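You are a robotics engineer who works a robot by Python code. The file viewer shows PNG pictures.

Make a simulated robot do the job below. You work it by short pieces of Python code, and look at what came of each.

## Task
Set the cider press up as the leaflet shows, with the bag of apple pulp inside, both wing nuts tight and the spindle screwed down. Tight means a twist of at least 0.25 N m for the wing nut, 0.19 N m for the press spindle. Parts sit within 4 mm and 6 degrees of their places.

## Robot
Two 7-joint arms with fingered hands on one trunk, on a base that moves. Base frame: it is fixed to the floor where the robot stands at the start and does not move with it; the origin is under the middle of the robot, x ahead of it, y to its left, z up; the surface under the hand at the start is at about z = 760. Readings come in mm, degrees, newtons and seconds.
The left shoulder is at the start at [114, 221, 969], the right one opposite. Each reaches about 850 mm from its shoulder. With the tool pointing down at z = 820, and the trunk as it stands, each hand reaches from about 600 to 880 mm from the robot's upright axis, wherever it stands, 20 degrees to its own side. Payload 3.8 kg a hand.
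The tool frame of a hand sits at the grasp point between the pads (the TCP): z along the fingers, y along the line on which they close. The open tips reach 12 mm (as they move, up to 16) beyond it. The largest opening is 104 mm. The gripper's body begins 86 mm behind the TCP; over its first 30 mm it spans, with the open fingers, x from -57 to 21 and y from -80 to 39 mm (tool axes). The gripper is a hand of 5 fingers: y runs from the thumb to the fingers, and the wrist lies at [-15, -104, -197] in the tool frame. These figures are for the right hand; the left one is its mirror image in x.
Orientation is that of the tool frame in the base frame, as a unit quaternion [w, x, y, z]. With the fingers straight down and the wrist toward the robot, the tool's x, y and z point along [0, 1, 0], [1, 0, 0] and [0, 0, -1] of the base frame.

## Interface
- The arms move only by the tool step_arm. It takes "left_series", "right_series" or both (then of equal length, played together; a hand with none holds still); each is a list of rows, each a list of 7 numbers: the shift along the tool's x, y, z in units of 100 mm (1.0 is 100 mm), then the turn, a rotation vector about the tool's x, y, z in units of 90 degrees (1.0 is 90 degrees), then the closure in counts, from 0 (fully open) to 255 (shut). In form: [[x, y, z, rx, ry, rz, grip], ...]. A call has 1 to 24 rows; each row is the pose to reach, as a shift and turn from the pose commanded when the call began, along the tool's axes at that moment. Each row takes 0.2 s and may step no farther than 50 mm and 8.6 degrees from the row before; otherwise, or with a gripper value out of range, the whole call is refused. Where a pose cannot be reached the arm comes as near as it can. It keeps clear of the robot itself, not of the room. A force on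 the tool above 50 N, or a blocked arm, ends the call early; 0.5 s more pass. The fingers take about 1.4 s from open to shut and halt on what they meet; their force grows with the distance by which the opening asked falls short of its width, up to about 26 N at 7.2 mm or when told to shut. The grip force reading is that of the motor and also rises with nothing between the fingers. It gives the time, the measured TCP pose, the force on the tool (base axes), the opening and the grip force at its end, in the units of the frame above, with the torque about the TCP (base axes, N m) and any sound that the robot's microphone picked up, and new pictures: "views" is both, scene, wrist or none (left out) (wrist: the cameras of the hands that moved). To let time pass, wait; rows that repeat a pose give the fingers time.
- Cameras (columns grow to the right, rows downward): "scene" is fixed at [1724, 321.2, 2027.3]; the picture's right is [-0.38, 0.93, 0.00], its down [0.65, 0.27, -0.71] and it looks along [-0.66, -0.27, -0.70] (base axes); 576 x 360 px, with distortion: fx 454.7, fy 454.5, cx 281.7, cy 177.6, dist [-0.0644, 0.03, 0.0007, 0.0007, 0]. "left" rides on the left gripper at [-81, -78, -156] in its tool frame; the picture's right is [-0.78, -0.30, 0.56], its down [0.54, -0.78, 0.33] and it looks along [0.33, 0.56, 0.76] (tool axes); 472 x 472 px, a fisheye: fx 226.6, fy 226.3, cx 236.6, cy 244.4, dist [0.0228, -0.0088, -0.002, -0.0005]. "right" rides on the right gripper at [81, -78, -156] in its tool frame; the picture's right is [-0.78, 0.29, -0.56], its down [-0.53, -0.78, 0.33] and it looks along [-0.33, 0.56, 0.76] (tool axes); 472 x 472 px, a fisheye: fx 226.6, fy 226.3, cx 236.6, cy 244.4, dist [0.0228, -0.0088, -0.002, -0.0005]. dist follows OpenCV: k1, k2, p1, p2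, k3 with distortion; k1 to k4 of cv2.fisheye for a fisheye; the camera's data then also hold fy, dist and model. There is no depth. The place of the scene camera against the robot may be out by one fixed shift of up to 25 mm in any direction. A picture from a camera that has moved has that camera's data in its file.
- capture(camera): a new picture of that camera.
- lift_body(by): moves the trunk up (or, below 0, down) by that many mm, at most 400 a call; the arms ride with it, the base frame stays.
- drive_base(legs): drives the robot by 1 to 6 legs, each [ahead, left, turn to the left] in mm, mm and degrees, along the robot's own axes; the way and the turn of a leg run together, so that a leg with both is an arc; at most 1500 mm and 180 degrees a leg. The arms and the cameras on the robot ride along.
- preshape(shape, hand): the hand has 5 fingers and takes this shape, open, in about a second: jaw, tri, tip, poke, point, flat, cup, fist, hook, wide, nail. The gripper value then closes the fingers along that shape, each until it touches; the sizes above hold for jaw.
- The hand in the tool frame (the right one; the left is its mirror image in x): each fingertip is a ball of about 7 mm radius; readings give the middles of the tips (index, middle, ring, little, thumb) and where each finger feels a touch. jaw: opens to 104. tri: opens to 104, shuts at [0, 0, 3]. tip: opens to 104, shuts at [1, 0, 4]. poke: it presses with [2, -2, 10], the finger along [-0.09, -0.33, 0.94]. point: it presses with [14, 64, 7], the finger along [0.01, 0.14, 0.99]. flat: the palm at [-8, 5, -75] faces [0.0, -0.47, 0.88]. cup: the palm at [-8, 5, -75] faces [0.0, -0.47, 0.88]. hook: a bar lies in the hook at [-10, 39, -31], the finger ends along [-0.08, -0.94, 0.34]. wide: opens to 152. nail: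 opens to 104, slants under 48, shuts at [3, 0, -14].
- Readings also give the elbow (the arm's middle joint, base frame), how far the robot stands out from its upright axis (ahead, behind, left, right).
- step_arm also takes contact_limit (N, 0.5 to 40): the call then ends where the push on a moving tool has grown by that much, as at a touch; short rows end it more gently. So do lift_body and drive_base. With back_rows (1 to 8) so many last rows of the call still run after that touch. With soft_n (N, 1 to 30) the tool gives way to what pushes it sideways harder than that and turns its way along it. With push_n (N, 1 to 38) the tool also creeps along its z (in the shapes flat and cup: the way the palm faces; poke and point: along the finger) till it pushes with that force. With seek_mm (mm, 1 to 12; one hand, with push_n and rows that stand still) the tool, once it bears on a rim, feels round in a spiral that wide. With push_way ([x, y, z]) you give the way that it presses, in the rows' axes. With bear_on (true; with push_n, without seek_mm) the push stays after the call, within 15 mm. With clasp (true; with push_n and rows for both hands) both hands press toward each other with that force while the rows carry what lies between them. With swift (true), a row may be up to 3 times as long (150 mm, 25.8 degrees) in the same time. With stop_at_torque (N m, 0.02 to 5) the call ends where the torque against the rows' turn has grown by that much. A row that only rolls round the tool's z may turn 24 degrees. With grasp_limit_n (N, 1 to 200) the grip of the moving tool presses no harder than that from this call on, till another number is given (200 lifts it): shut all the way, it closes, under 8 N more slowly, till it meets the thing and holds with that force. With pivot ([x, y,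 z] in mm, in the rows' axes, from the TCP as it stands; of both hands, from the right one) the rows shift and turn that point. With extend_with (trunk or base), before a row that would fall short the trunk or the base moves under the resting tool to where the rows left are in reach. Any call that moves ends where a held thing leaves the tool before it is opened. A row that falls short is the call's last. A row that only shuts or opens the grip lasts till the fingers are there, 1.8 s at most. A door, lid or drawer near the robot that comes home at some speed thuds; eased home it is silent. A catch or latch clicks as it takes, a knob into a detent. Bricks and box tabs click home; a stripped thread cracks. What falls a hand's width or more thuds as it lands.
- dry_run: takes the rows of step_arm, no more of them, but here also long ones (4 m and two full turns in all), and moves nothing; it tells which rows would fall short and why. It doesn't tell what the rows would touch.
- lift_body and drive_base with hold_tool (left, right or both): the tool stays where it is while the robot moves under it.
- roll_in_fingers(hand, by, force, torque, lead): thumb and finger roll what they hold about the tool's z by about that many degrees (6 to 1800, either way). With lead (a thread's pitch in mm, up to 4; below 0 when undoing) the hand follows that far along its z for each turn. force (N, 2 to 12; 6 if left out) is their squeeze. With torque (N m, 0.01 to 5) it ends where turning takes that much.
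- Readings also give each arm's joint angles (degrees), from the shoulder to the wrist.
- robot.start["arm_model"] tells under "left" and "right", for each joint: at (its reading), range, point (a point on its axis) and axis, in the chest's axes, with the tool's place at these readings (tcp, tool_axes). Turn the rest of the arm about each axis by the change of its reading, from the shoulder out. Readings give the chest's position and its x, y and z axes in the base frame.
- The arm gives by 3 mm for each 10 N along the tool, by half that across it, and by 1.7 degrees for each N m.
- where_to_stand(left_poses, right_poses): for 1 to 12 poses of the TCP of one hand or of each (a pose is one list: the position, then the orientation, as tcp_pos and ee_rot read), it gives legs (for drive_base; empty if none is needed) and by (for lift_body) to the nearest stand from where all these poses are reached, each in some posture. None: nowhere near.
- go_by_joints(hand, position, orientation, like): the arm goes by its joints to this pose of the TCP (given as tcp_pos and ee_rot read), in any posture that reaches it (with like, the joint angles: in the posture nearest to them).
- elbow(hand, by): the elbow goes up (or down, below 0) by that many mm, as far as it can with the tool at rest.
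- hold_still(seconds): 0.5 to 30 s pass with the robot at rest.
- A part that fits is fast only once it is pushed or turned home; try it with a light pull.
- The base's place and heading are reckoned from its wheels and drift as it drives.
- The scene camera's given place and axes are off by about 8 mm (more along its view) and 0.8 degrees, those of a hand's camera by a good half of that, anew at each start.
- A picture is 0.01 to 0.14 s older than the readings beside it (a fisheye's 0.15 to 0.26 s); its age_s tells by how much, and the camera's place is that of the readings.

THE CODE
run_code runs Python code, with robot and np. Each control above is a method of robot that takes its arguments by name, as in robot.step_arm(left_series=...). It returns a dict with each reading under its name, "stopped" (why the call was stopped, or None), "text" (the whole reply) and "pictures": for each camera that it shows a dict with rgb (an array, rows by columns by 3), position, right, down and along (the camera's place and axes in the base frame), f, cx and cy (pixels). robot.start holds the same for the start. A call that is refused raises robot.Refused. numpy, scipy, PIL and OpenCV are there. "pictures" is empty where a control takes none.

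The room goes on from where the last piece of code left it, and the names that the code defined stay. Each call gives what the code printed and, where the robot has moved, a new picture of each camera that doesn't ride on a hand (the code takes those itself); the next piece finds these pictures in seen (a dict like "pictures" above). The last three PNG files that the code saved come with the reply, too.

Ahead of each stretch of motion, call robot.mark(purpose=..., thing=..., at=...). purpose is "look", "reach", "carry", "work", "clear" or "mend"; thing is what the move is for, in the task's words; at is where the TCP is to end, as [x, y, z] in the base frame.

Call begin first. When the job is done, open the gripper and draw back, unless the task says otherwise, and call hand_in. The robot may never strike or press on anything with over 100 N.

Request:
begin()

```text
The code runs in /workdir/runs/start0.
time_s: 0.0
left_tcp_pos: [486.9, -91.3, 1091.4]
left_ee_rot: [0.0, 0.707, 0.708, 0.001]
left_force: [0.3, -0.4, 0.2]
left_ft_torque: [0.0, -0.02, -0.02]
left_opening: 103.6
left_grip_force: 0.0
left_shape: jaw
left_fingertips: [[-6.1, 57.2, 3.4], [11.3, 58.9, 3.7], [28.0, 59.4, 0.2], [43.0, 57.4, -19.0], [0.2, -59.1, 2.4]]
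left_joint angles: [136.7, 4.3, -61.3, 82.6, 73.6, -114.8, 72.1]
left_elbow: [373.2, 215.9, 1107.5]
right_tcp_pos: [344.8, -427.0, 1091.4]
right_ee_rot: [-0.001, 0.706, 0.708, 0.001]
right_force: [0.0, 0.0, -0.9]
right_ft_torque: [0.03, 0.01, 0.0]
right_opening: 103.9
right_grip_force: 0.1
right_shape: jaw
right_fingertips: [[6.0, 57.9, 3.2], [-11.4, 59.7, 4.1], [-26.9, 59.0, 0.0], [-43.2, 57.4, -18.7], [0.0, -59.2, 1.7]]
right_joint angles: [76.4, 128.3, -11.2, 110.3, 127.1, -87.1, 8.7]
right_elbow: [-15.8, -454.9, 1093.1]
trunk travel left (down, up): [-75.0, 381.0]
robot x, y, heading: [-2.6, -0.0, 0.2]
stands out: [563.0, 318.0, 295.0, 540.0]
chest position: [68.8, -13.2, 986.2]
chest axes: [[0.9324, 0.005, -0.3615], [0.0, 0.9999, 0.0138], [0.3615, -0.0129, 0.9323]]
at 0 s; pictures: scene
```

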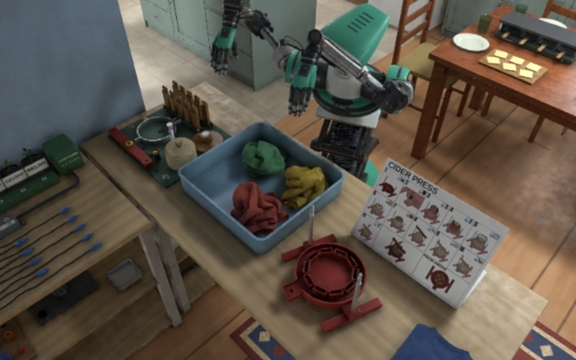

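```python
import numpy as np, cv2, json
from PIL import Image
print(robot.start.keys())
print(robot.start['text'] if 'text' in robot.start else '')
print(json.dumps(robot.start['arm_model'],default=str))
P={}
for c in ['scene','left','right']:
    r=robot.capture(camera=c)
    P[c]=r['pictures'][c]
    print(c,{k:v for k,v in P[c].items() if k!='rgb'})
def save(img,name,s=1,box=None):
    if box is not None:
        img=img[box[1]:box[3],box[0]:box[2]]
    if s!=1: img=cv2.resize(img,None,fx=s,fy=s,interpolation=cv2.INTER_CUBIC)
    Image.fromarray(img).save(name)
save(P['scene']['rgb'],'s0.png',3)
save(P['left']['rgb'],'l0.png',2)
save(P['right']['rgb'],'r0.png',2)
```

```text
dict_keys(['stopped', 'text', 'time_s', 'left_tcp_pos', 'left_ee_rot', 'left_force', 'left_ft_torque', 'left_opening', 'left_grip_force', 'left_shape', 'left_fingertips', 'left_joint angles', 'left_elbow', 'right_tcp_pos', 'right_ee_rot', 'right_force', 'right_ft_torque', 'right_opening', 'right_grip_force', 'right_shape', 'right_fingertips', 'right_joint angles', 'right_elbow', 'trunk travel left (down, up)', 'robot x, y, heading', 'stands out', 'chest position', 'chest axes', 'pictures', 'arm_model'])
time_s: 0.0
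left_tcp_pos: [486.9, -91.3, 1091.4]
left_ee_rot: [0.0, 0.707, 0.708, 0.001]
left_force: [0.3, -0.4, 0.2]
left_ft_torque: [0.0, -0.02, -0.02]
left_opening: 103.6
left_grip_force: 0.0
left_shape: jaw
left_fingertips: [[-6.1, 57.2, 3.4], [11.3, 58.9, 3.7], [28.0, 59.4, 0.2], [43.0, 57.4, -19.0], [0.2, -59.1, 2.4]]
left_joint angles: [136.7, 4.3, -61.3, 82.6, 73.6, -114.8, 72.1]
left_elbow: [373.2, 215.9, 1107.5]
right_tcp_pos: [344.8, -427.0, 1091.4]
right_ee_rot: [-0.001, 0.706, 0.708, 0.001]
right_force: [0.0, 0.0, -0.9]
right_ft_torque: [0.03, 0.01, 0.0]
right_opening: 103.9
right_grip_force: 0.1
right_shape: jaw
right_fingertips: [[6.0, 57.9, 3.2], [-11.4, 59.7, 4.1], [-26.9, 59.0, 0.0], [-43.2, 57.4, -18.7], [0.0, -59.2, 1.7]]
right_joint angles: [76.4, 128.3, -11.2, 110.3, 127.1, -87.1, 8.7]
right_elbow: [-15.8, -454.9, 1093.1]
trunk travel left (down, up): [-75.0, 381.0]
robot x, y, heading: [-2.6, -0.0, 0.2]
stands out: [563.0, 318.0, 295.0, 540.0]
chest position: [68.8, -13.2, 986.2]
chest axes: [[0.9324, 0.005, -0.3615], [0.0, 0.9999, 0.0138], [0.3615, -0.0129, 0.9323]]
{"left": {"at": [136.74, 4.32, -61.34, 82.56, 73.64, -114.82, 72.1], "range": [[-66.0, 170.0], [-23.0, 147.0], [-147.0, 147.0], [2.0, 144.0], [-164.0, 164.0], [-115.0, 115.0], [-172.0, 172.0]], "point": [[48.5, 165.5, -1.5], [48.9, 234.5, -2.4], [109.3, 241.6, 60.7], [241.1, 232.5, 219.4], [240.1, 148.9, 289.4], [192.4, -40.8, 396.5], [239.0, -41.9, 367.3]], "axis": [[-0.005, -0.9999, 0.0129], [-0.7229, 0.0125, 0.6908], [-0.6893, -0.0811, -0.7199], [0.6569, -0.489, -0.5739], [0.2137, 0.8507, -0.4803], [-0.5087, -0.3229, -0.7981], [-0.8467, 0.0194, 0.5318]], "slides": [false, false, false, false, false, false, false], "tcp": [360.1, -60.7, 249.8], "tool_axes": [[0.0078, 0.9997, -0.0242], [0.9345, 0.0014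, 0.356], [0.356, -0.0254, -0.9342]]}, "right": {"at": [76.45, 128.33, -11.16, 110.31, 127.15, -87.08, 8.71], "range": [[-66.0, 170.0], [-23.0, 147.0], [-147.0, 147.0], [2.0, 144.0], [-164.0, 164.0], [-115.0, 115.0], [-172.0, 172.0]], "point": [[47.0, -138.7, 2.4], [46.6, -207.7, 3.3], [-6.4, -276.0, 17.3], [-118.9, -438.5, 77.2], [-71.9, -443.8, 175.4], [55.3, -406.5, 354.8], [101.8, -407.5, 325.5]], "axis": [[-0.005, -0.9999, 0.0129], [-0.2418, -0.0113, -0.9703], [-0.6057, -0.7794, 0.16], [-0.6969, 0.6168, 0.3659], [0.5702, 0.1672, 0.8043], [0.0742, -0.9855, 0.1523], [0.8462, -0.0186, -0.5326]], "slides": [false, false, false, false, false, false, false], "tcp": [223.0, -396.2, 207.2], "tool_axes": [[0.0065, 0.9997, -0.0245], [0.9348, 0.0026, 0.3551], [0.3551, -0.0252, -0.9345]]}}
scene {'position': array([1724. ,  321.2, 2027.3]), 'right': array([-0.3783,  0.9257,  0.    ]), 'down': array([ 0.6514,  0.2662, -0.7105]), 'along': array([-0.6577, -0.2688, -0.7037]), 'f': 454.7, 'cx': 281.7, 'cy': 177.6, 'fy': 454.5, 'dist': array([-0.0644,  0.03  ,  0.0007,  0.0007,  0.    ]), 'model': 'radial', 'age_s': 0.123}
left {'position': array([ 410.4, -173.5, 1247.9]), 'right': array([-0.2946, -0.7752, -0.5588]), 'down': array([-0.7762,  0.5353, -0.3332]), 'along': array([ 0.5574,  0.3355, -0.7595]), 'f': 226.6, 'cx': 236.6, 'cy': 244.4, 'fy': 226.3, 'dist': array([ 0.0228, -0.0088, -0.002 , -0.0005]), 'model': 'fisheye', 'age_s': 0.228}
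right {'position': array([ 265.9, -345.3, 1247.6]), 'right': array([ 0.2976, -0.7766,  0.5554]), 'down': array([-0.7762, -0.5355, -0.3329]), 'along': array([ 0.5558, -0.332 , -0.7622]), 'f': 226.6, 'cx': 236.6, 'cy': 244.4, 'fy': 226.3, 'dist': array([ 0.0228, -0.0088, -0.002 , -0.0005]), 'model': 'fisheye', 'age_s': 0.176}
at 0 s; pictures: s0.png, l0.png, r0.png
```

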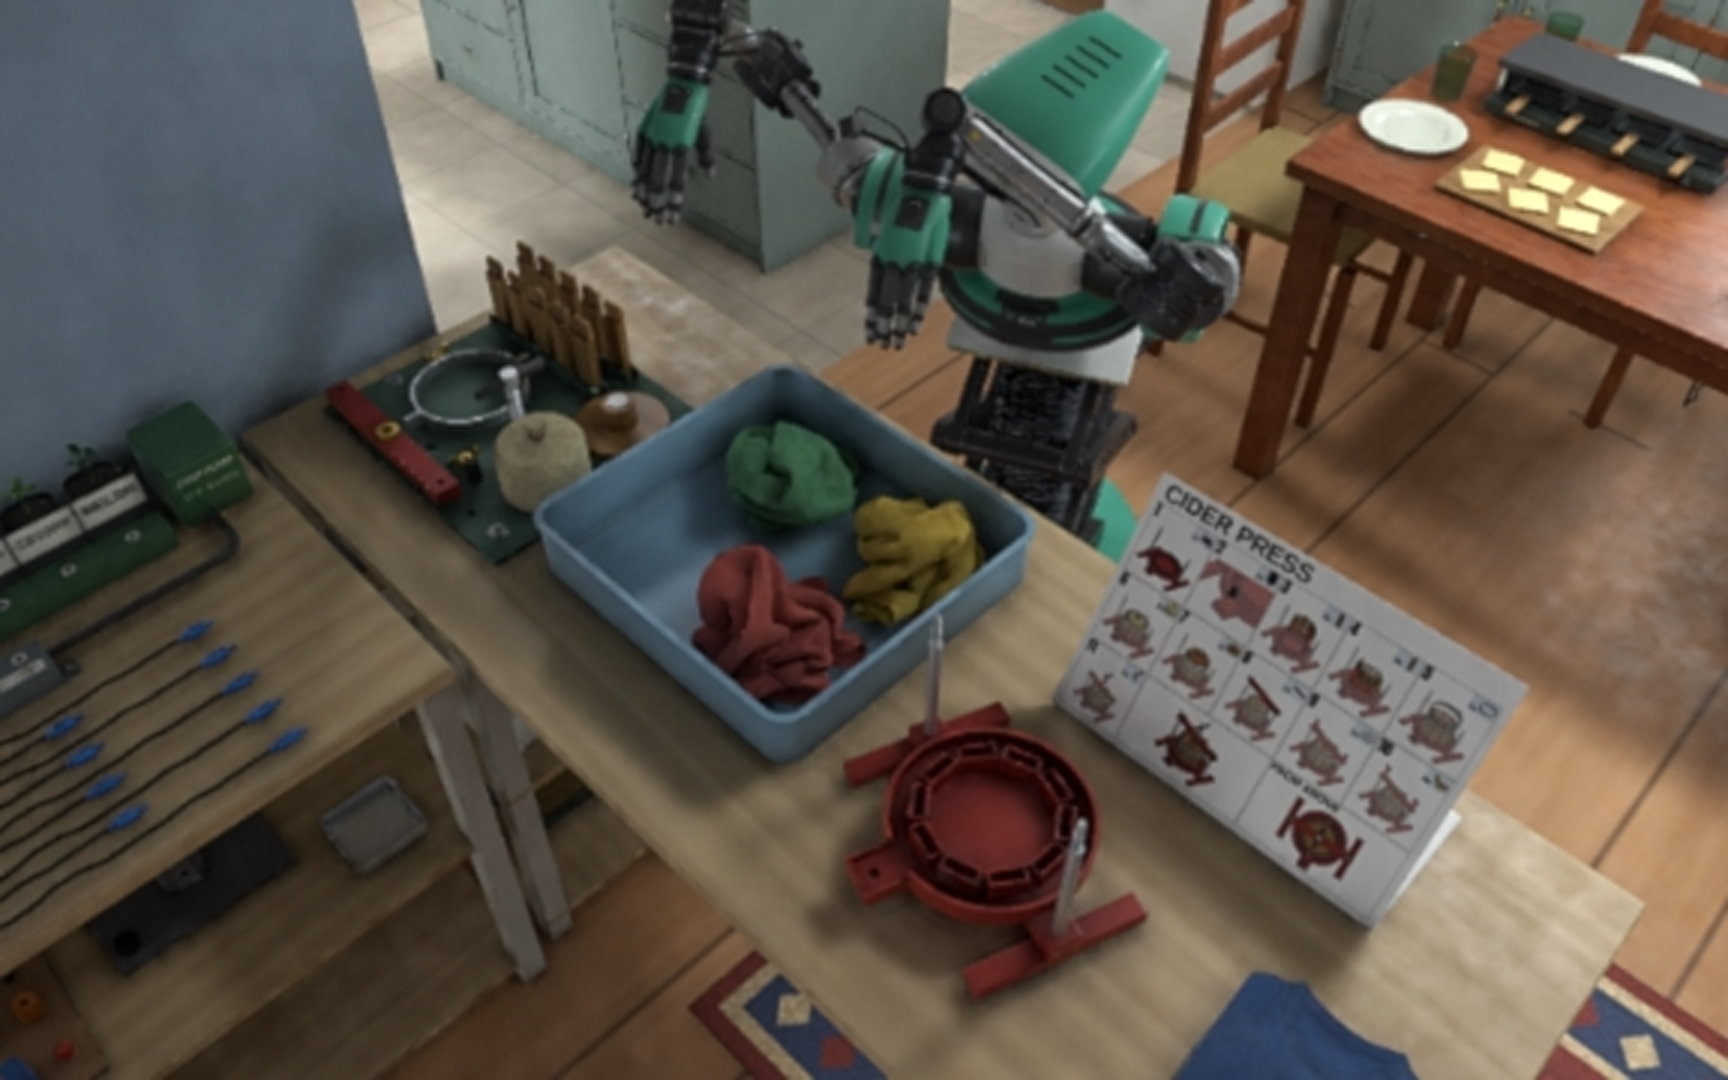

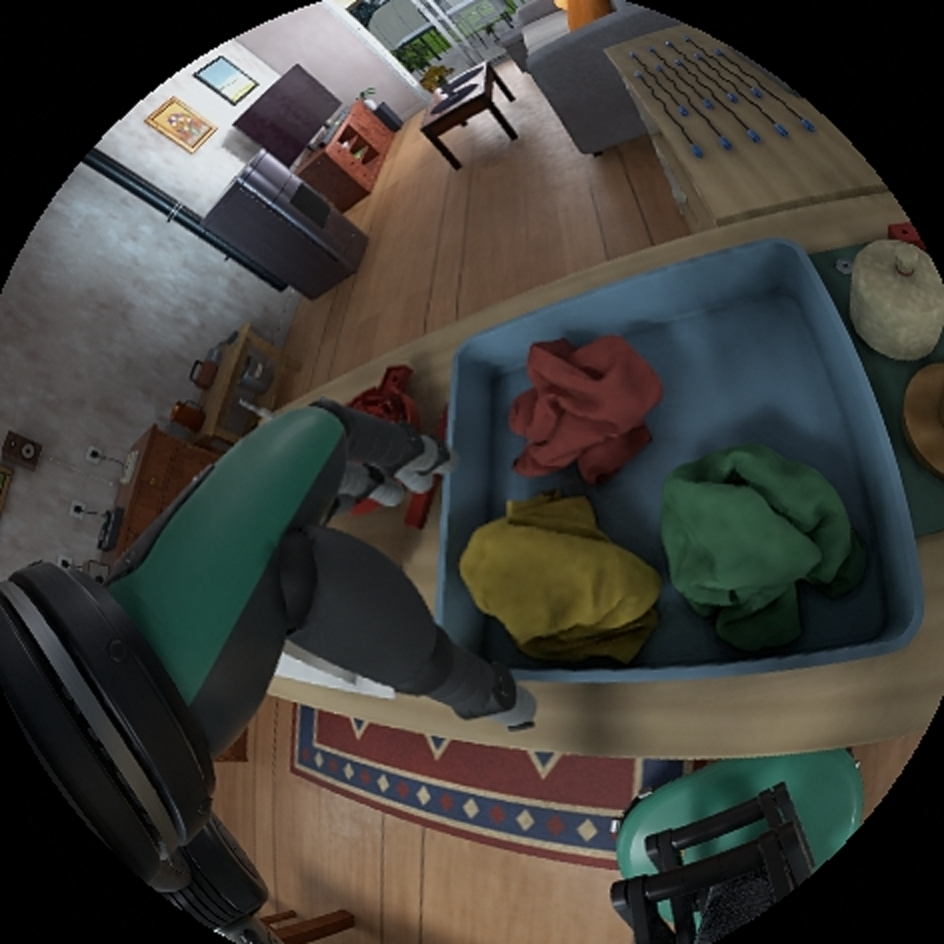

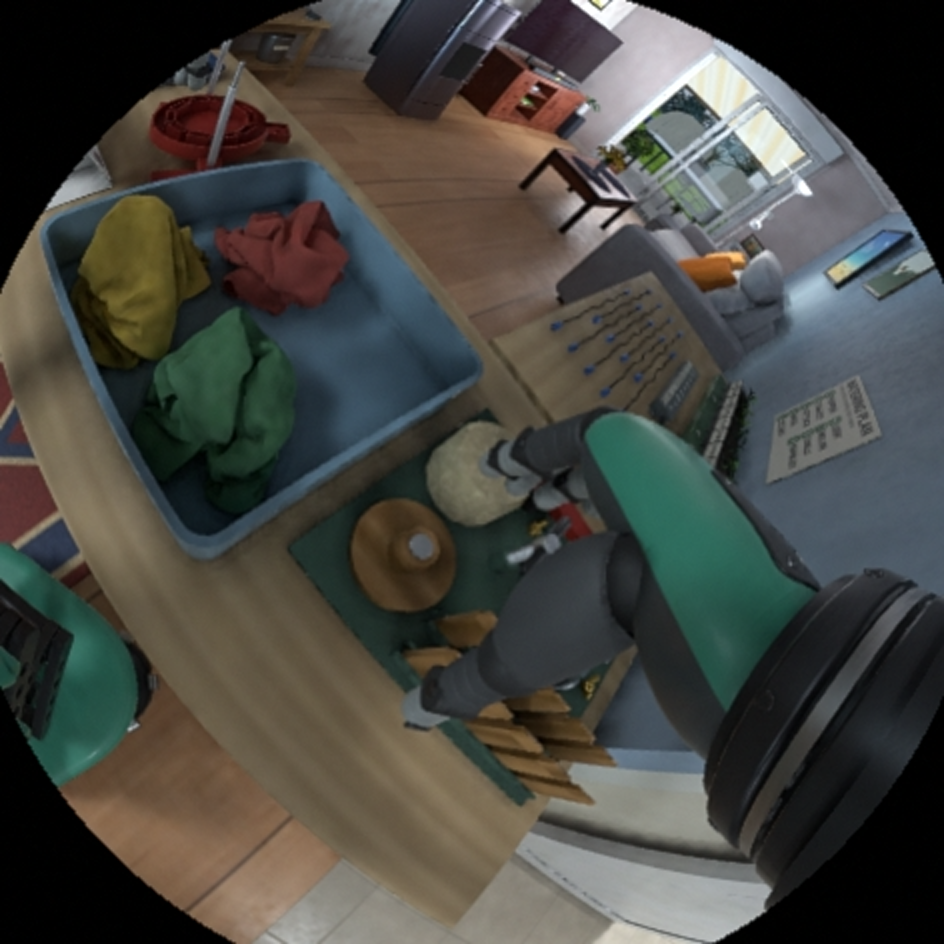

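```python
def avg(c,n=8):
    ims=[];p=None
    for i in range(n):
        p=robot.capture(camera=c)['pictures'][c]; ims.append(p['rgb'].astype(np.float32))
    q=dict(p); q['rgb']=np.clip(np.mean(ims,0),0,255).round().astype(np.uint8); q['std']=np.std(ims,0).mean(); q['f32']=np.mean(ims,0)
    return q
S0=avg('scene',12); print(S0['std'])
def up(img,box,s):
    im=img[box[1]:box[3],box[0]:box[2]]
    return cv2.resize(im,None,fx=s,fy=s,interpolation=cv2.INTER_LANCZOS4)
# rectify leaflet
src=np.float32([[1166,472],[1528,688],[1372,925],[1054,698]])/3-1/3
dst=np.float32([[0,0],[1500,0],[1500,1060],[0,1060]])
H=cv2.getPerspectiveTransform(src,dst)
w=cv2.warpPerspective(S0['f32'],H,(1500,1060),flags=cv2.INTER_LANCZOS4)
w=np.clip((w-20)*1.5,0,255).astype(np.uint8)
Image.fromarray(w).save('leaf.png')
Image.fromarray(np.clip(up(S0['f32'],(100,70,240,200),10)*1.4,0,255).astype(np.uint8)).save('parts.png')
Image.fromarray(np.clip(up(S0['f32'],(270,195,395,340),9)*1.4,0,255).astype(np.uint8)).save('base.png')
```

```text
0.7157104
at 0 s; pictures: leaf.png, parts.png, base.png
```

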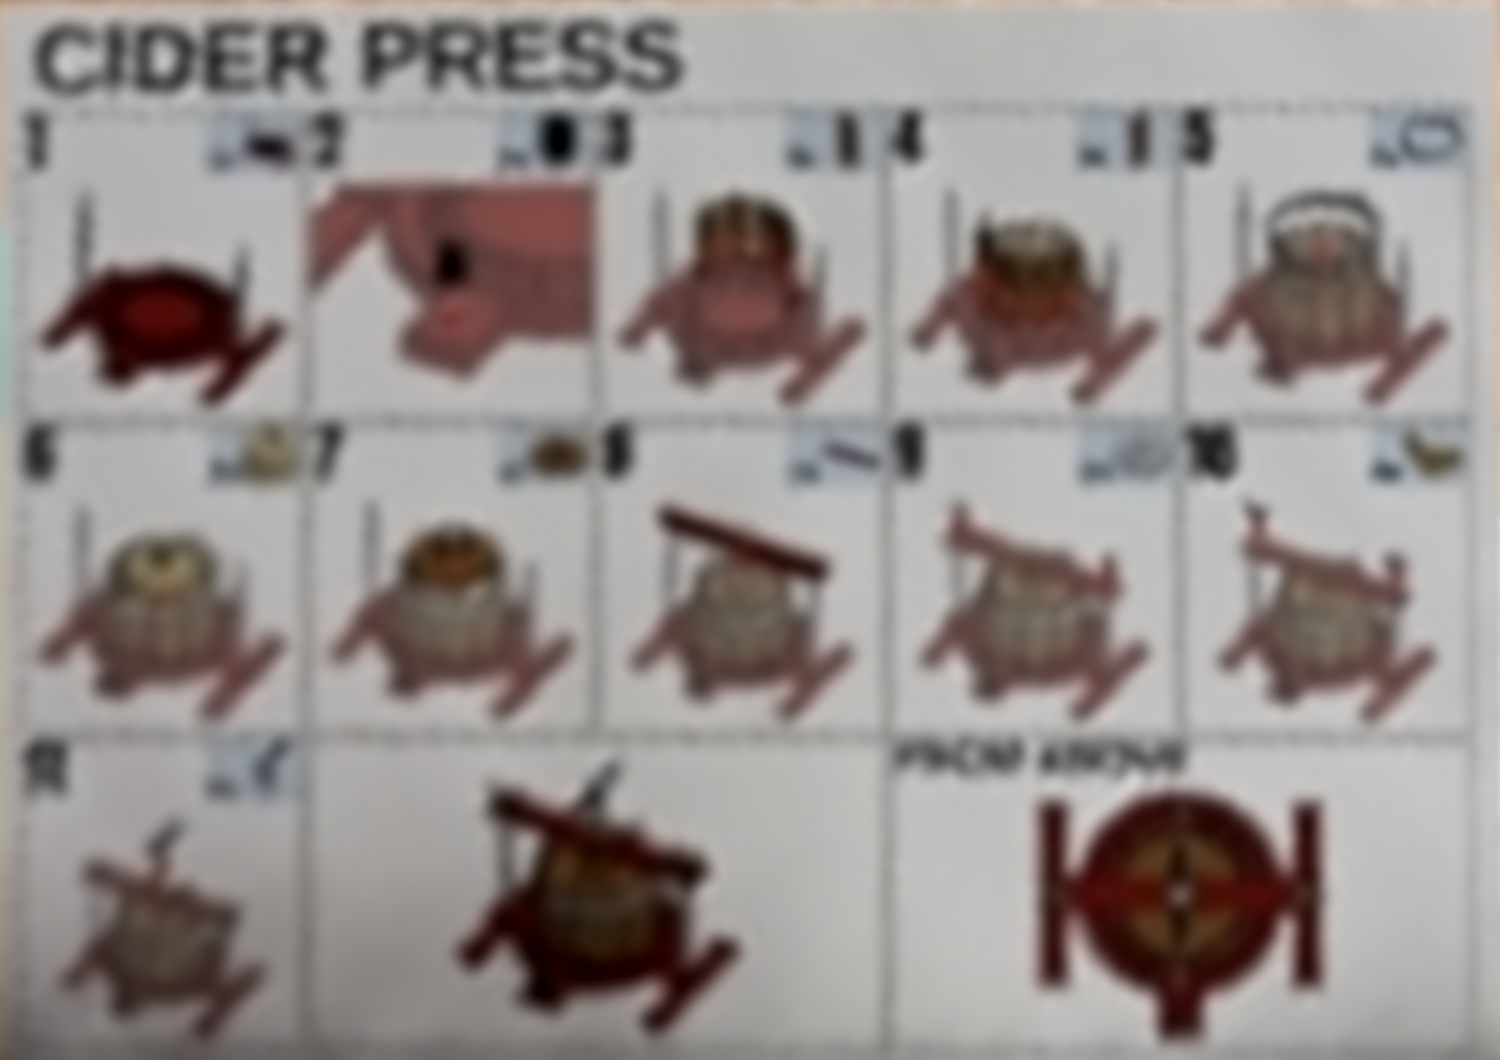

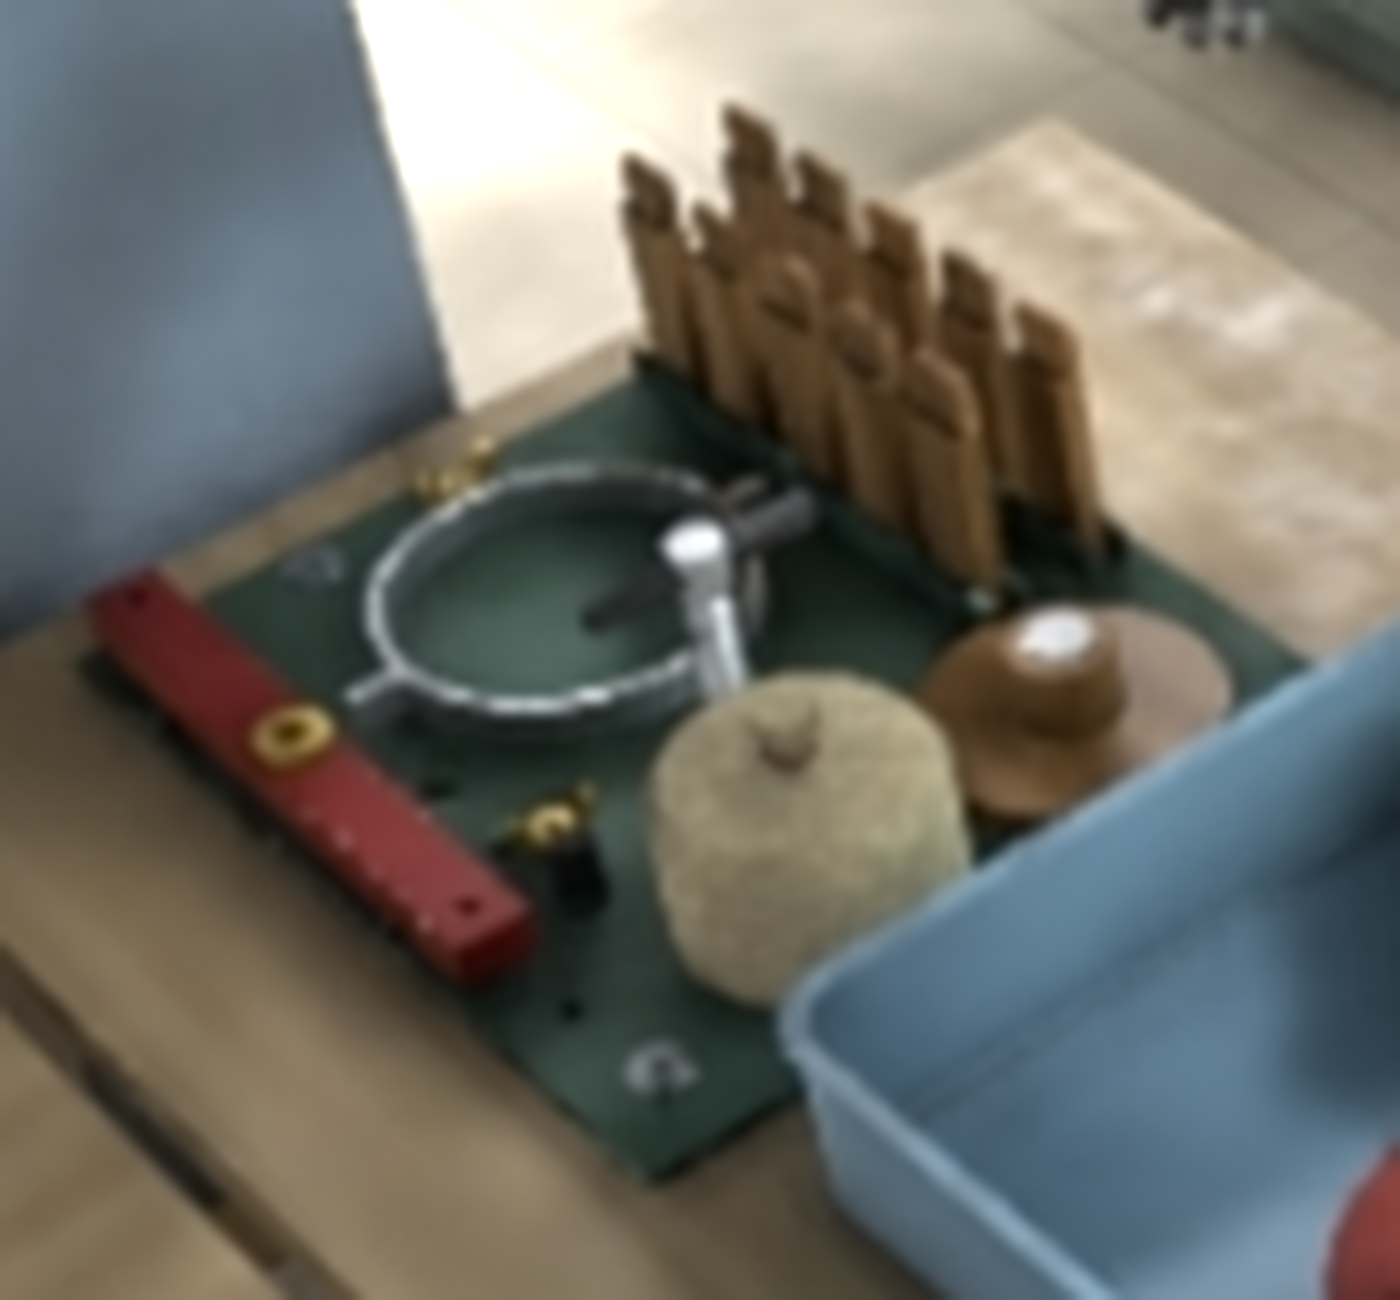

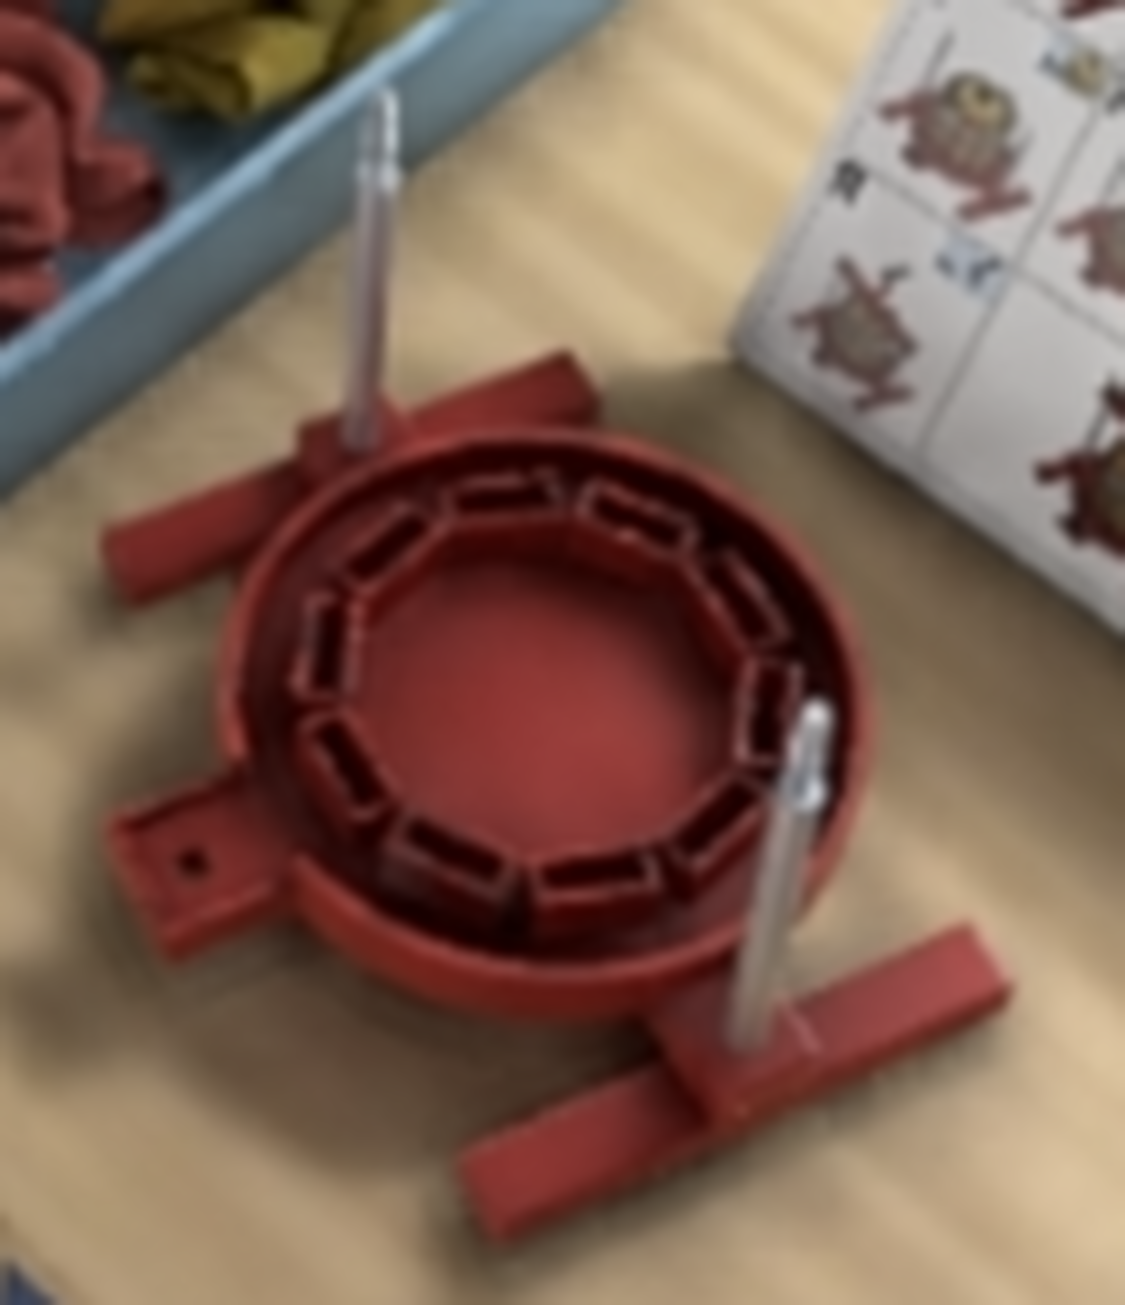

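```python
from scipy.spatial.transform import Rotation as Rot
from scipy.optimize import least_squares
np.set_printoptions(precision=2,suppress=True,linewidth=160)
def camR(p):
    R=np.array([p['right'],p['down'],p['along']]).T
    u,_,vt=np.linalg.svd(R); return u@vt
def proj(p,X):
    X=np.atleast_2d(np.array(X,float)); c=(X-p['position'])@camR(p)
    d=p['dist']
    if p['model']=='fisheye':
        r=np.hypot(c[:,0],c[:,1]); th=np.arctan2(r,c[:,2])
        td=th*(1+d[0]*th**2+d[1]*th**4+d[2]*th**6+d[3]*th**8)
        s=td/np.maximum(r,1e-9)
        return np.c_[p['cx']+p['f']*s*c[:,0],p['cy']+p['fy']*s*c[:,1]]
    x=c[:,0]/c[:,2]; y=c[:,1]/c[:,2]; r2=x*x+y*y
    k=1+d[0]*r2+d[1]*r2**2+d[4]*r2**3
    xd=x*k+2*d[2]*x*y+d[3]*(r2+2*x*x); yd=y*k+d[2]*(r2+2*y*y)+2*d[3]*x*y
    return np.c_[p['cx']+p['f']*xd,p['cy']+p['fy']*yd]
def ray(p,uv):
    uv=np.atleast_2d(np.array(uv,float)); d=p['dist']
    xd=(uv[:,0]-p['cx'])/p['f']; yd=(uv[:,1]-p['cy'])/p['fy']
    if p['model']=='fisheye':
        td=np.hypot(xd,yd); th=td.copy()
        for i in range(30): th=td/(1+d[0]*th**2+d[1]*th**4+d[2]*th**6+d[3]*th**8)
        s=np.sin(th)/np.maximum(td,1e-9)
        c=np.c_[xd*s,yd*s,np.cos(th)]
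    else:
        x=xd.copy();y=yd.copy()
        for i in range(30):
            r2=x*x+y*y;k=1+d[0]*r2+d[1]*r2**2+d[4]*r2**3
            x,y=(xd-2*d[2]*x*y-d[3]*(r2+2*x*x))/k,(yd-d[2]*(r2+2*y*y)-2*d[3]*x*y)/k
        c=np.c_[x,y,np.ones_like(x)]; c/=np.linalg.norm(c,axis=1)[:,None]
    return c@camR(p).T
def onz(p,uv,z):
    r=ray(p,uv); t=(z-p['position'][2])/r[:,2]
    return np.squeeze(p['position']+r*t[:,None])
def tri(obs):
    A=np.zeros((3,3));b=np.zeros(3);L=[]
    for p,uv in obs:
        d=ray(p,uv)[0]; M=np.eye(3)-np.outer(d,d); A+=M;b+=M@p['position'];L.append((M,p['position']))
    X=np.linalg.solve(A,b)
    return X,np.array([np.linalg.norm(M@(X-o)) for M,o in L])
def cp(uv,box,s): # crop px -> px
    return (np.array(uv,float)+.5)/s-.5+np.array(box[:2])
s3=lambda uv:cp(uv,(0,0),3)
s2=lambda uv:cp(uv,(0,0),2)
pa=lambda uv:cp(uv,(100,70),10)
ba=lambda uv:cp(uv,(270,195),9)
L0=avg('left',6);R0=avg('right',6)
print('table corners',[onz(S0,s3(u),760) for u in [(243,435),(615,246),(1643,905),(880,1075),(1530,1075)]])
print('mat',[onz(S0,pa(u),765) for u in [(78,665),(650,1185),(640,365),(1310,665)]])
print('feet',[onz(S0,ba(u),775) for u in [(100,535),(570,350),(460,1160),(970,925)]])
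print('tub',[onz(S0,s3(u),860) for u in [(535,520),(780,365),(1035,520),(785,720)]])
print('leaflet bottom',[onz(S0,s3(u),762) for u in [(1054,698),(1372,925),(1460,820)]])
print('plate top',tri([(S0,pa((1055,635))),(R0,s2((422,545)))]))
print('rod top R',tri([(S0,ba((385,95))),(R0,s2((241,63)))]))
print('rod top L',tri([(S0,ba((818,708))),(R0,s2((228,41)))]))
print('spout hole',tri([(S0,ba((190,860))),(R0,s2((277,131))),(L0,s2((398,381)))]))
print('bag knot',tri([(S0,pa((785,735))),(L0,s2((905,262)))]))
print('washer',tri([(S0,pa((660,1068))),(L0,s2((843,266)))]))
print('spindle top',tri([(S0,pa((695,543))),(R0,s2((548,542)))]))
print('mat corner',tri([(S0,pa((650,1183))),(R0,s2((488,409)))]))
print('tub corner',tri([(S0,s3((537,520))),(R0,s2((482,370))),(L0,s2((800,243)))]))
print('tub corner',tri([(S0,s3((782,368))),(R0,s2((203,556))),(L0,s2((915,640)))]))
Image.fromarray(np.clip(up(R0['f32'],(130,190,330,420),6)*1.7,0,255).astype(np.uint8)).save('a.png')
Image.fromarray(np.clip(up(R0['f32'],(50,0,170,110),9)*1.7,0,255).astype(np.uint8)).save('b.png')
```

```text
table corners [array([  681.01, -1046.49,   760.  ]), array([  47.38, -785.78,  760.  ]), array([736.13, 823.68, 760.  ]), array([1202.92,  142.82,  760.  ]), array([973.13, 720.84, 760.  ])]
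mat [array([ 593.56, -968.98,  765.  ]), array([ 769.03, -559.31,  765.  ]), array([ 310.26, -860.01,  765.  ]), array([ 390.34, -464.46,  765.  ])]
feet [array([891.71, -22.72, 775.  ]), array([742.24, 112.73, 775.  ]), array([1079.77,  182.83,  775.  ]), array([930.66, 317.87, 775.  ])]
tub [array([ 755.68, -489.05,  860.  ]), array([ 358.56, -336.25,  860.  ]), array([522.75,  81.24, 860.  ]), array([919.87, -78.07, 860.  ])]
leaflet bottom [array([703.19, 168.4 , 762.  ]), array([867.28, 557.28, 762.  ]), array([700.02, 631.93, 762.  ])]
plate top (array([ 480.33, -514.2 ,  825.04]), array([17.72, 17.72]))
rod top R (array([818.58,  66.01, 987.85]), array([12.79, 12.79]))
rod top L (array([979.56, 255.86, 942.86]), array([0.34, 0.34]))
spout hole (array([1017.01,   78.83,  803.94]), array([15.7 , 12.62,  4.23]))
bag knot (array([ 619.73, -563.99,  865.01]), array([9.19, 9.19]))
washer (array([ 722.73, -573.74,  771.11]), array([10.45, 10.45]))
spindle top (array([ 543.61, -641.82,  876.72]), array([18.08, 18.08]))
mat corner (array([ 771.16, -543.36,  765.14]), array([13.71, 13.71]))
tub corner (array([ 739.12, -485.64,  842.84]), array([11.91, 16.12,  7.9 ]))
tub corner (array([ 344.8 , -316.58,  845.38]), array([21.64,  7.93, 14.1 ]))
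at 0 s; pictures: a.png, b.png
```

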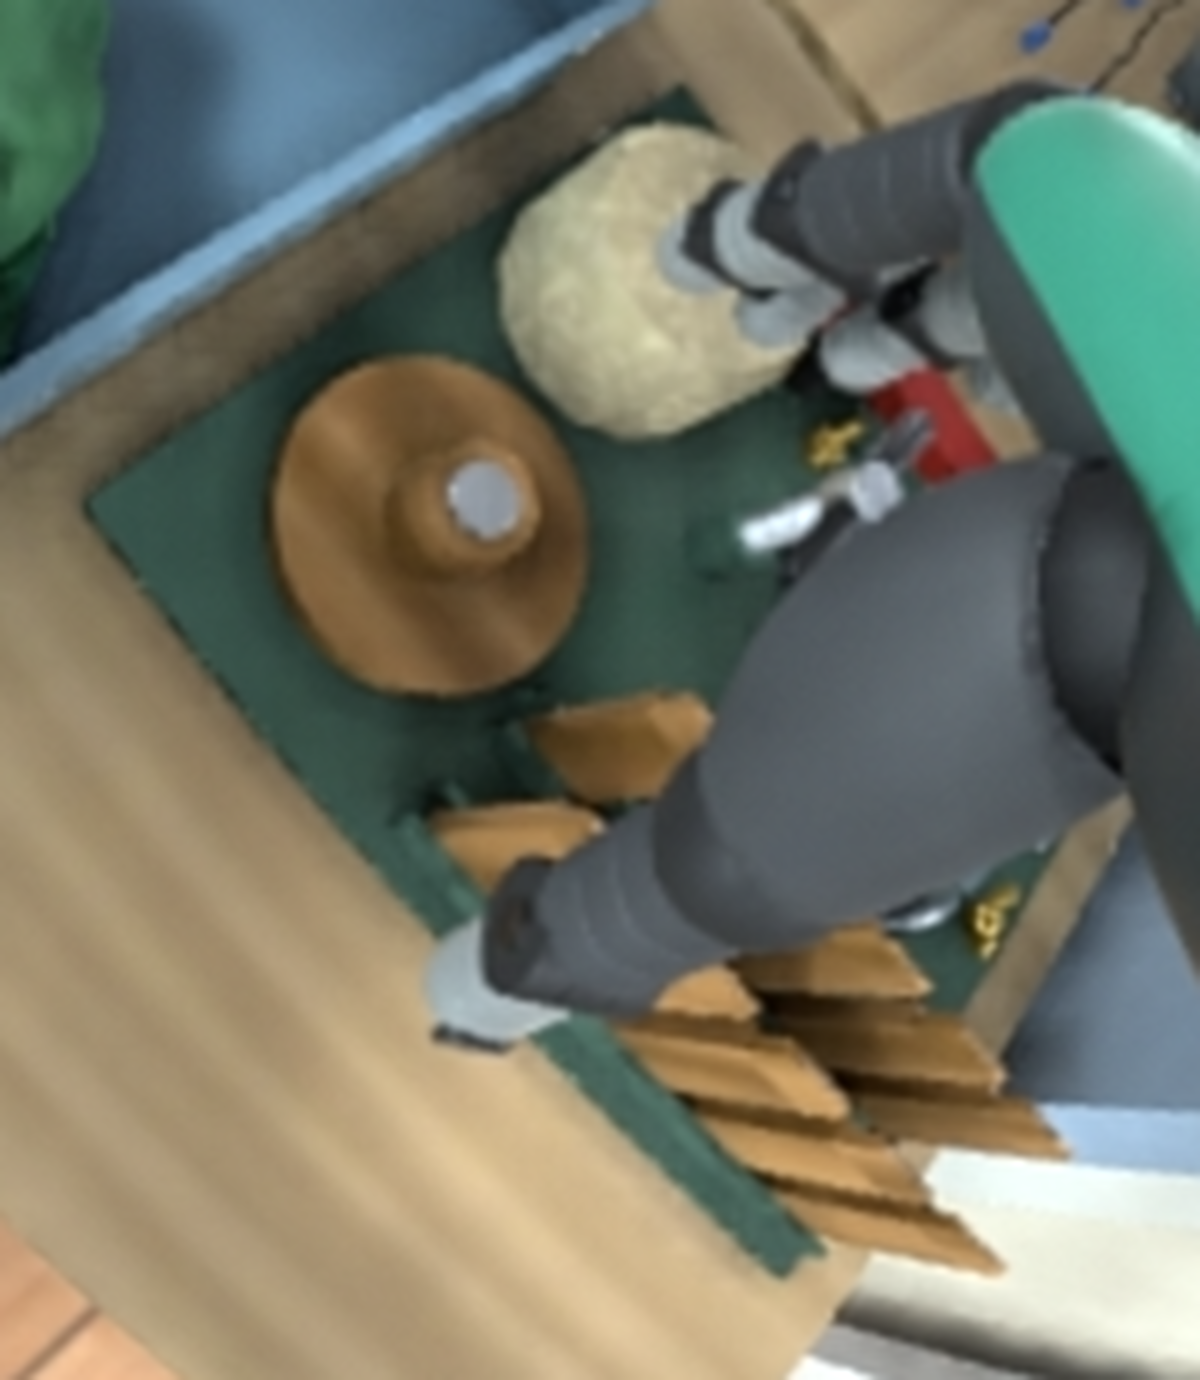

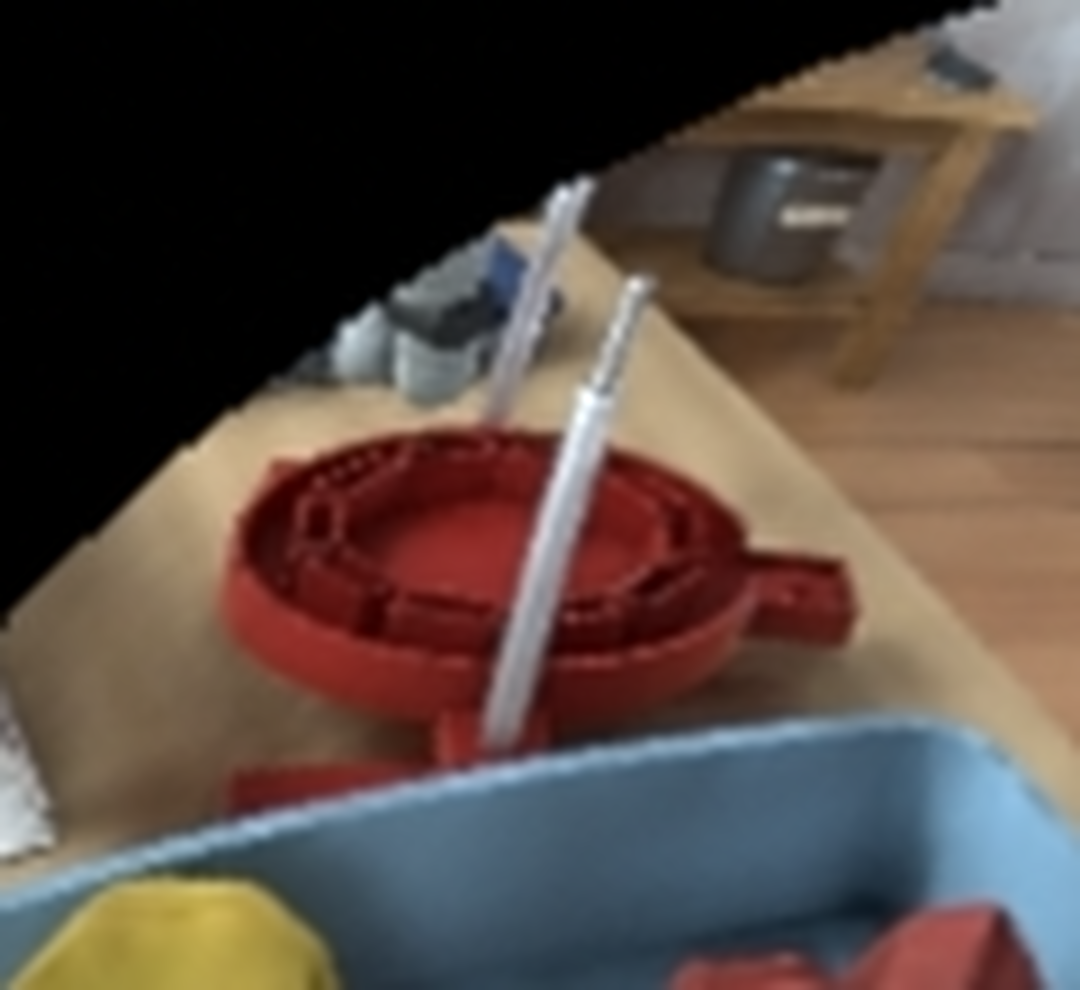

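```python
import time
def q2R(q): return Rot.from_quat([q[1],q[2],q[3],q[0]]).as_matrix()
def R2q(R):
    x,y,z,w=Rot.from_matrix(R).as_quat(); return [float(w),float(x),float(y),float(z)]
Rz=lambda a:Rot.from_euler('z',a,degrees=True).as_matrix()
Rx=lambda a:Rot.from_euler('x',a,degrees=True).as_matrix()
Ry=lambda a:Rot.from_euler('y',a,degrees=True).as_matrix()
RD=np.array([[0,1,0],[1,0,0],[0,0,-1.]])
def down(yaw): return Rz(yaw)@RD
def pose(p,R): return [float(v) for v in p]+R2q(R)
AM=robot.start['arm_model']
def fk(h,q):
    m=AM[h]; R=np.eye(3); t=np.zeros(3); pts=[]
    for i in range(7):
        a=np.array(m['axis'][i]);a=a/np.linalg.norm(a);p=np.array(m['point'][i])
        pts.append(R@p+t)
        Ri=Rot.from_rotvec(a*np.radians(q[i]-m['at'][i])).as_matrix()
        t=t+R@(p-Ri@p); R=R@Ri
    return R@np.array(m['tcp'])+t, R@np.array(m['tool_axes']).T, np.array(pts)
st=robot.start
C=np.array(st['chest axes']).T; c0=np.array(st['chest position'])
for h in ['left','right']:
    p,R,pts=fk(h,st[h+'_joint angles']); print(C@p+c0,'\n',pts@C.T+c0)
    p,R,pts=fk(h,[0]*7); print('zero',p,'\n',pts,'\n',R)
for nm,poses in [('press',[pose([900,160,930],down(-23))]),('bung',[pose([990,80,830],down(-42))]),('press90',[pose([900,160,930],down(67))]),('press180',[pose([900,160,930],down(157))]),('beam',[pose([620,-800,800],down(-23))]),('both',[pose([900,160,930],down(-23)),pose([400,-700,880],down(-23))])]:
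    for h in ['left','right']:
        r=robot.where_to_stand(**{h+'_poses':poses}); print(nm,h,{k:v for k,v in r.items() if k in('legs','by','text')})
for u in [(620,830),(860,790),(640,790),(700,765),(800,750)]: print(u,onz(L0,s2(u),200),onz(L0,s2(u),300))
for u in [(0,545),(70,590),(135,670),(125,740),(60,780)]: print(u,onz(R0,s2(u),200),onz(R0,s2(u),300))
print('edge',[onz(R0,s2(u),760) for u in [(0,350),(100,580),(250,780),(455,925)]],[onz(L0,s2(u),760) for u in [(280,697),(600,750),(900,740)]])
```

```text
[ 494.74  -75.59 1088.01] 
 [[ 113.48  152.55  969.55]
 [ 113.53  221.55  969.52]
 [ 192.68  228.11 1006.56]
 [ 373.    217.56 1106.63]
 [ 397.3   133.04 1171.11]
 [ 391.35  -58.23 1285.63]
 [ 424.26  -58.77 1241.55]]
zero [   7.    208.84 -842.2 ] 
 [[  48.5   165.5    -1.5 ]
 [  48.8   234.5    -2.42]
 [  48.14  233.36  -90.05]
 [  76.15  230.61 -294.61]
 [  45.75  229.35 -399.33]
 [  44.08  226.45 -622.31]
 [  43.7   225.79 -677.31]] 
 [[ 0.01  0.79 -0.61]
 [ 1.   -0.01 -0.01]
 [-0.01 -0.61 -0.79]]
[ 351.81 -411.2  1092.84] 
 [[ 113.49 -151.68  969.53]
 [ 113.44 -220.69  969.56]
 [  69.14 -289.46 1000.85]
 [ -13.93 -453.35 1095.13]
 [  65.49 -459.73 1169.51]
 [ 249.1  -424.19 1291.08]
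 [ 281.79 -424.6  1246.89]]
zero [   4.86 -203.33 -836.72] 
 [[  47.   -138.7     2.4 ]
 [  46.65 -207.7     3.35]
 [  45.97 -208.76  -84.22]
 [  74.01 -211.65 -288.81]
 [  43.58 -212.77 -393.47]
 [  41.82 -215.66 -616.5 ]
 [  41.37 -216.35 -671.46]] 
 [[ 0.    0.79 -0.61]
 [ 1.   -0.01 -0.01]
 [-0.01 -0.61 -0.79]]
press left {'text': 'legs: [[225.0, 75.0, 0.0]]\nby: 0.0', 'legs': [[225.0, 75.0, 0.0]], 'by': 0.0}
press right {'text': 'legs: [[150.0, 150.0, 0.0], [0.0, 0.0, 30.0]]\nby: 0.0', 'legs': [[150.0, 150.0, 0.0], [0.0, 0.0, 30.0]], 'by': 0.0}
bung left {'text': 'legs: [[300.0, 150.0, 0.0], [0.0, 0.0, -15.0]]\nby: 0.0', 'legs': [[300.0, 150.0, 0.0], [0.0, 0.0, -15.0]], 'by': 0.0}
bung right {'text': 'legs: [[300.0, 300.0, 0.0]]\nby: 0.0', 'legs': [[300.0, 300.0, 0.0]], 'by': 0.0}
press90 left {'text': 'legs: [[300.0, 150.0, 0.0], [0.0, 0.0, -15.0]]\nby: 0.0', 'legs': [[300.0, 150.0, 0.0], [0.0, 0.0, -15.0]], 'by': 0.0}
press90 right {'text': 'legs: [[300.0, 225.0, 0.0]]\nby: 0.0', 'legs': [[300.0, 225.0, 0.0]], 'by': 0.0}
press180 left {'text': 'legs: [[300.0, 225.0, 0.0], [0.0, 0.0, -60.0]]\nby: 0.0', 'legs': [[300.0, 225.0, 0.0], [0.0, 0.0, -60.0]], 'by': 0.0}
press180 right {'text': 'legs: [[375.0, 450.0, 0.0], [0.0, 0.0, 15.0]]\nby: 0.0', 'legs': [[375.0, 450.0, 0.0], [0.0, 0.0, 15.0]], 'by': 0.0}
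beam left {'text': 'legs: [[-150.0, -975.0, 0.0], [0.0, 0.0, -30.0]]\nby: 0.0', 'legs': [[-150.0, -975.0, 0.0], [0.0, 0.0, -30.0]], 'by': 0.0}
beam right {'text': 'legs: [[-75.0, -300.0, 0.0]]\nby: 0.0', 'legs': [[-75.0, -300.0, 0.0]], 'by': 0.0}
both left {'text': 'legs: [[75.0, 0.0, 0.0], [0.0, 0.0, -90.0]]\nby: 100.0', 'legs': [[75.0, 0.0, 0.0], [0.0, 0.0, -90.0]], 'by': 100.0}
both right {'text': 'legs: [[225.0, 75.0, 0.0]]\nby: 0.0', 'legs': [[225.0, 75.0, 0.0]], 'by': 0.0}
(620, 830) [159.09 250.69 200.  ] [183.07 210.21 300.  ]
(860, 790) [  11.78 -270.59  200.  ] [  49.82 -261.33  300.  ]
(640, 790) [238.33 171.68 200.  ] [254.75 138.74 300.  ]
(700, 765) [240.75  25.32 200.  ] [256.94   6.34 300.  ]
(800, 750) [ 169.79 -182.82  200.  ] [ 192.75 -181.93  300.  ]
(0, 545) [204.58 174.13 200.  ] [210.44 124.55 300.  ]
(70, 590) [229.07 -31.05 200.  ] [232.58 -61.04 300.  ]
(135, 670) [ 165.08 -239.94  200.  ] [ 174.71 -250.    300.  ]
(125, 740) [  16.67 -281.41  200.  ] [  40.46 -287.51  300.  ]
(60, 780) [-152.4  -182.21  200.  ] [-112.47 -197.77  300.  ]
edge [array([399.39,  67.69, 760.  ]), array([ 275.74, -221.64,  760.  ]), array([ 171.72, -444.54,  760.  ]), array([  52.71, -745.76,  760.  ])] [array([627.28, 561.42, 760.  ]), array([388.51,  12.35, 760.  ]), array([ 248.68, -273.83,  760.  ])]
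at 0 s; pictures: scene
```

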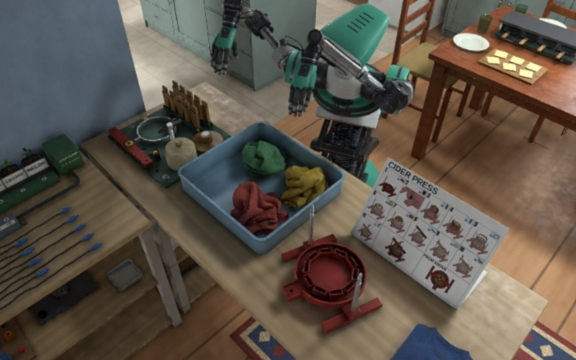

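```python
def show(p,box,s,name,gain=1.5,pts=None,lines=None,gamma=1.0):
    im=p['f32'] if 'f32' in p else p['rgb'].astype(np.float32)
    im=np.clip(up(im,box,s),0,255)
    im=np.clip(255*(im/255*gain)**gamma,0,255).astype(np.uint8).copy()
    f=lambda X:(proj(p,X)-np.array(box[:2])+.5)*s-.5
    if pts is not None:
        for q in f(pts): cv2.circle(im,tuple(int(round(v)) for v in q),3,(0,255,255),-1)
    if lines is not None:
        for L in lines:
            q=f(L); cv2.polylines(im,[np.round(q*16).astype(np.int32)],False,(0,255,255),1,cv2.LINE_AA,4)
    Image.fromarray(im).save(name); return im
def seg(a,b,n=20): return np.linspace(a,b,n)
def circ(c,r,n=60):
    t=np.linspace(0,2*np.pi,n); return np.array(c)+np.c_[r*np.cos(t),r*np.sin(t),0*t]
ls=[seg([0,0,200],[0,0,1000])]+[circ([0,0,z],150) for z in (760,)]
show(S0,(290,0,420,200),6,'a.png',1.8,lines=ls,gamma=.7)
show(L0,(280,340,460,472),7,'b.png',1.8,lines=ls,gamma=.7)
show(R0,(0,250,130,420),7,'c.png',1.8,lines=ls,gamma=.7)
```

```text
at 0 s; pictures: a.png, b.png, c.png
```

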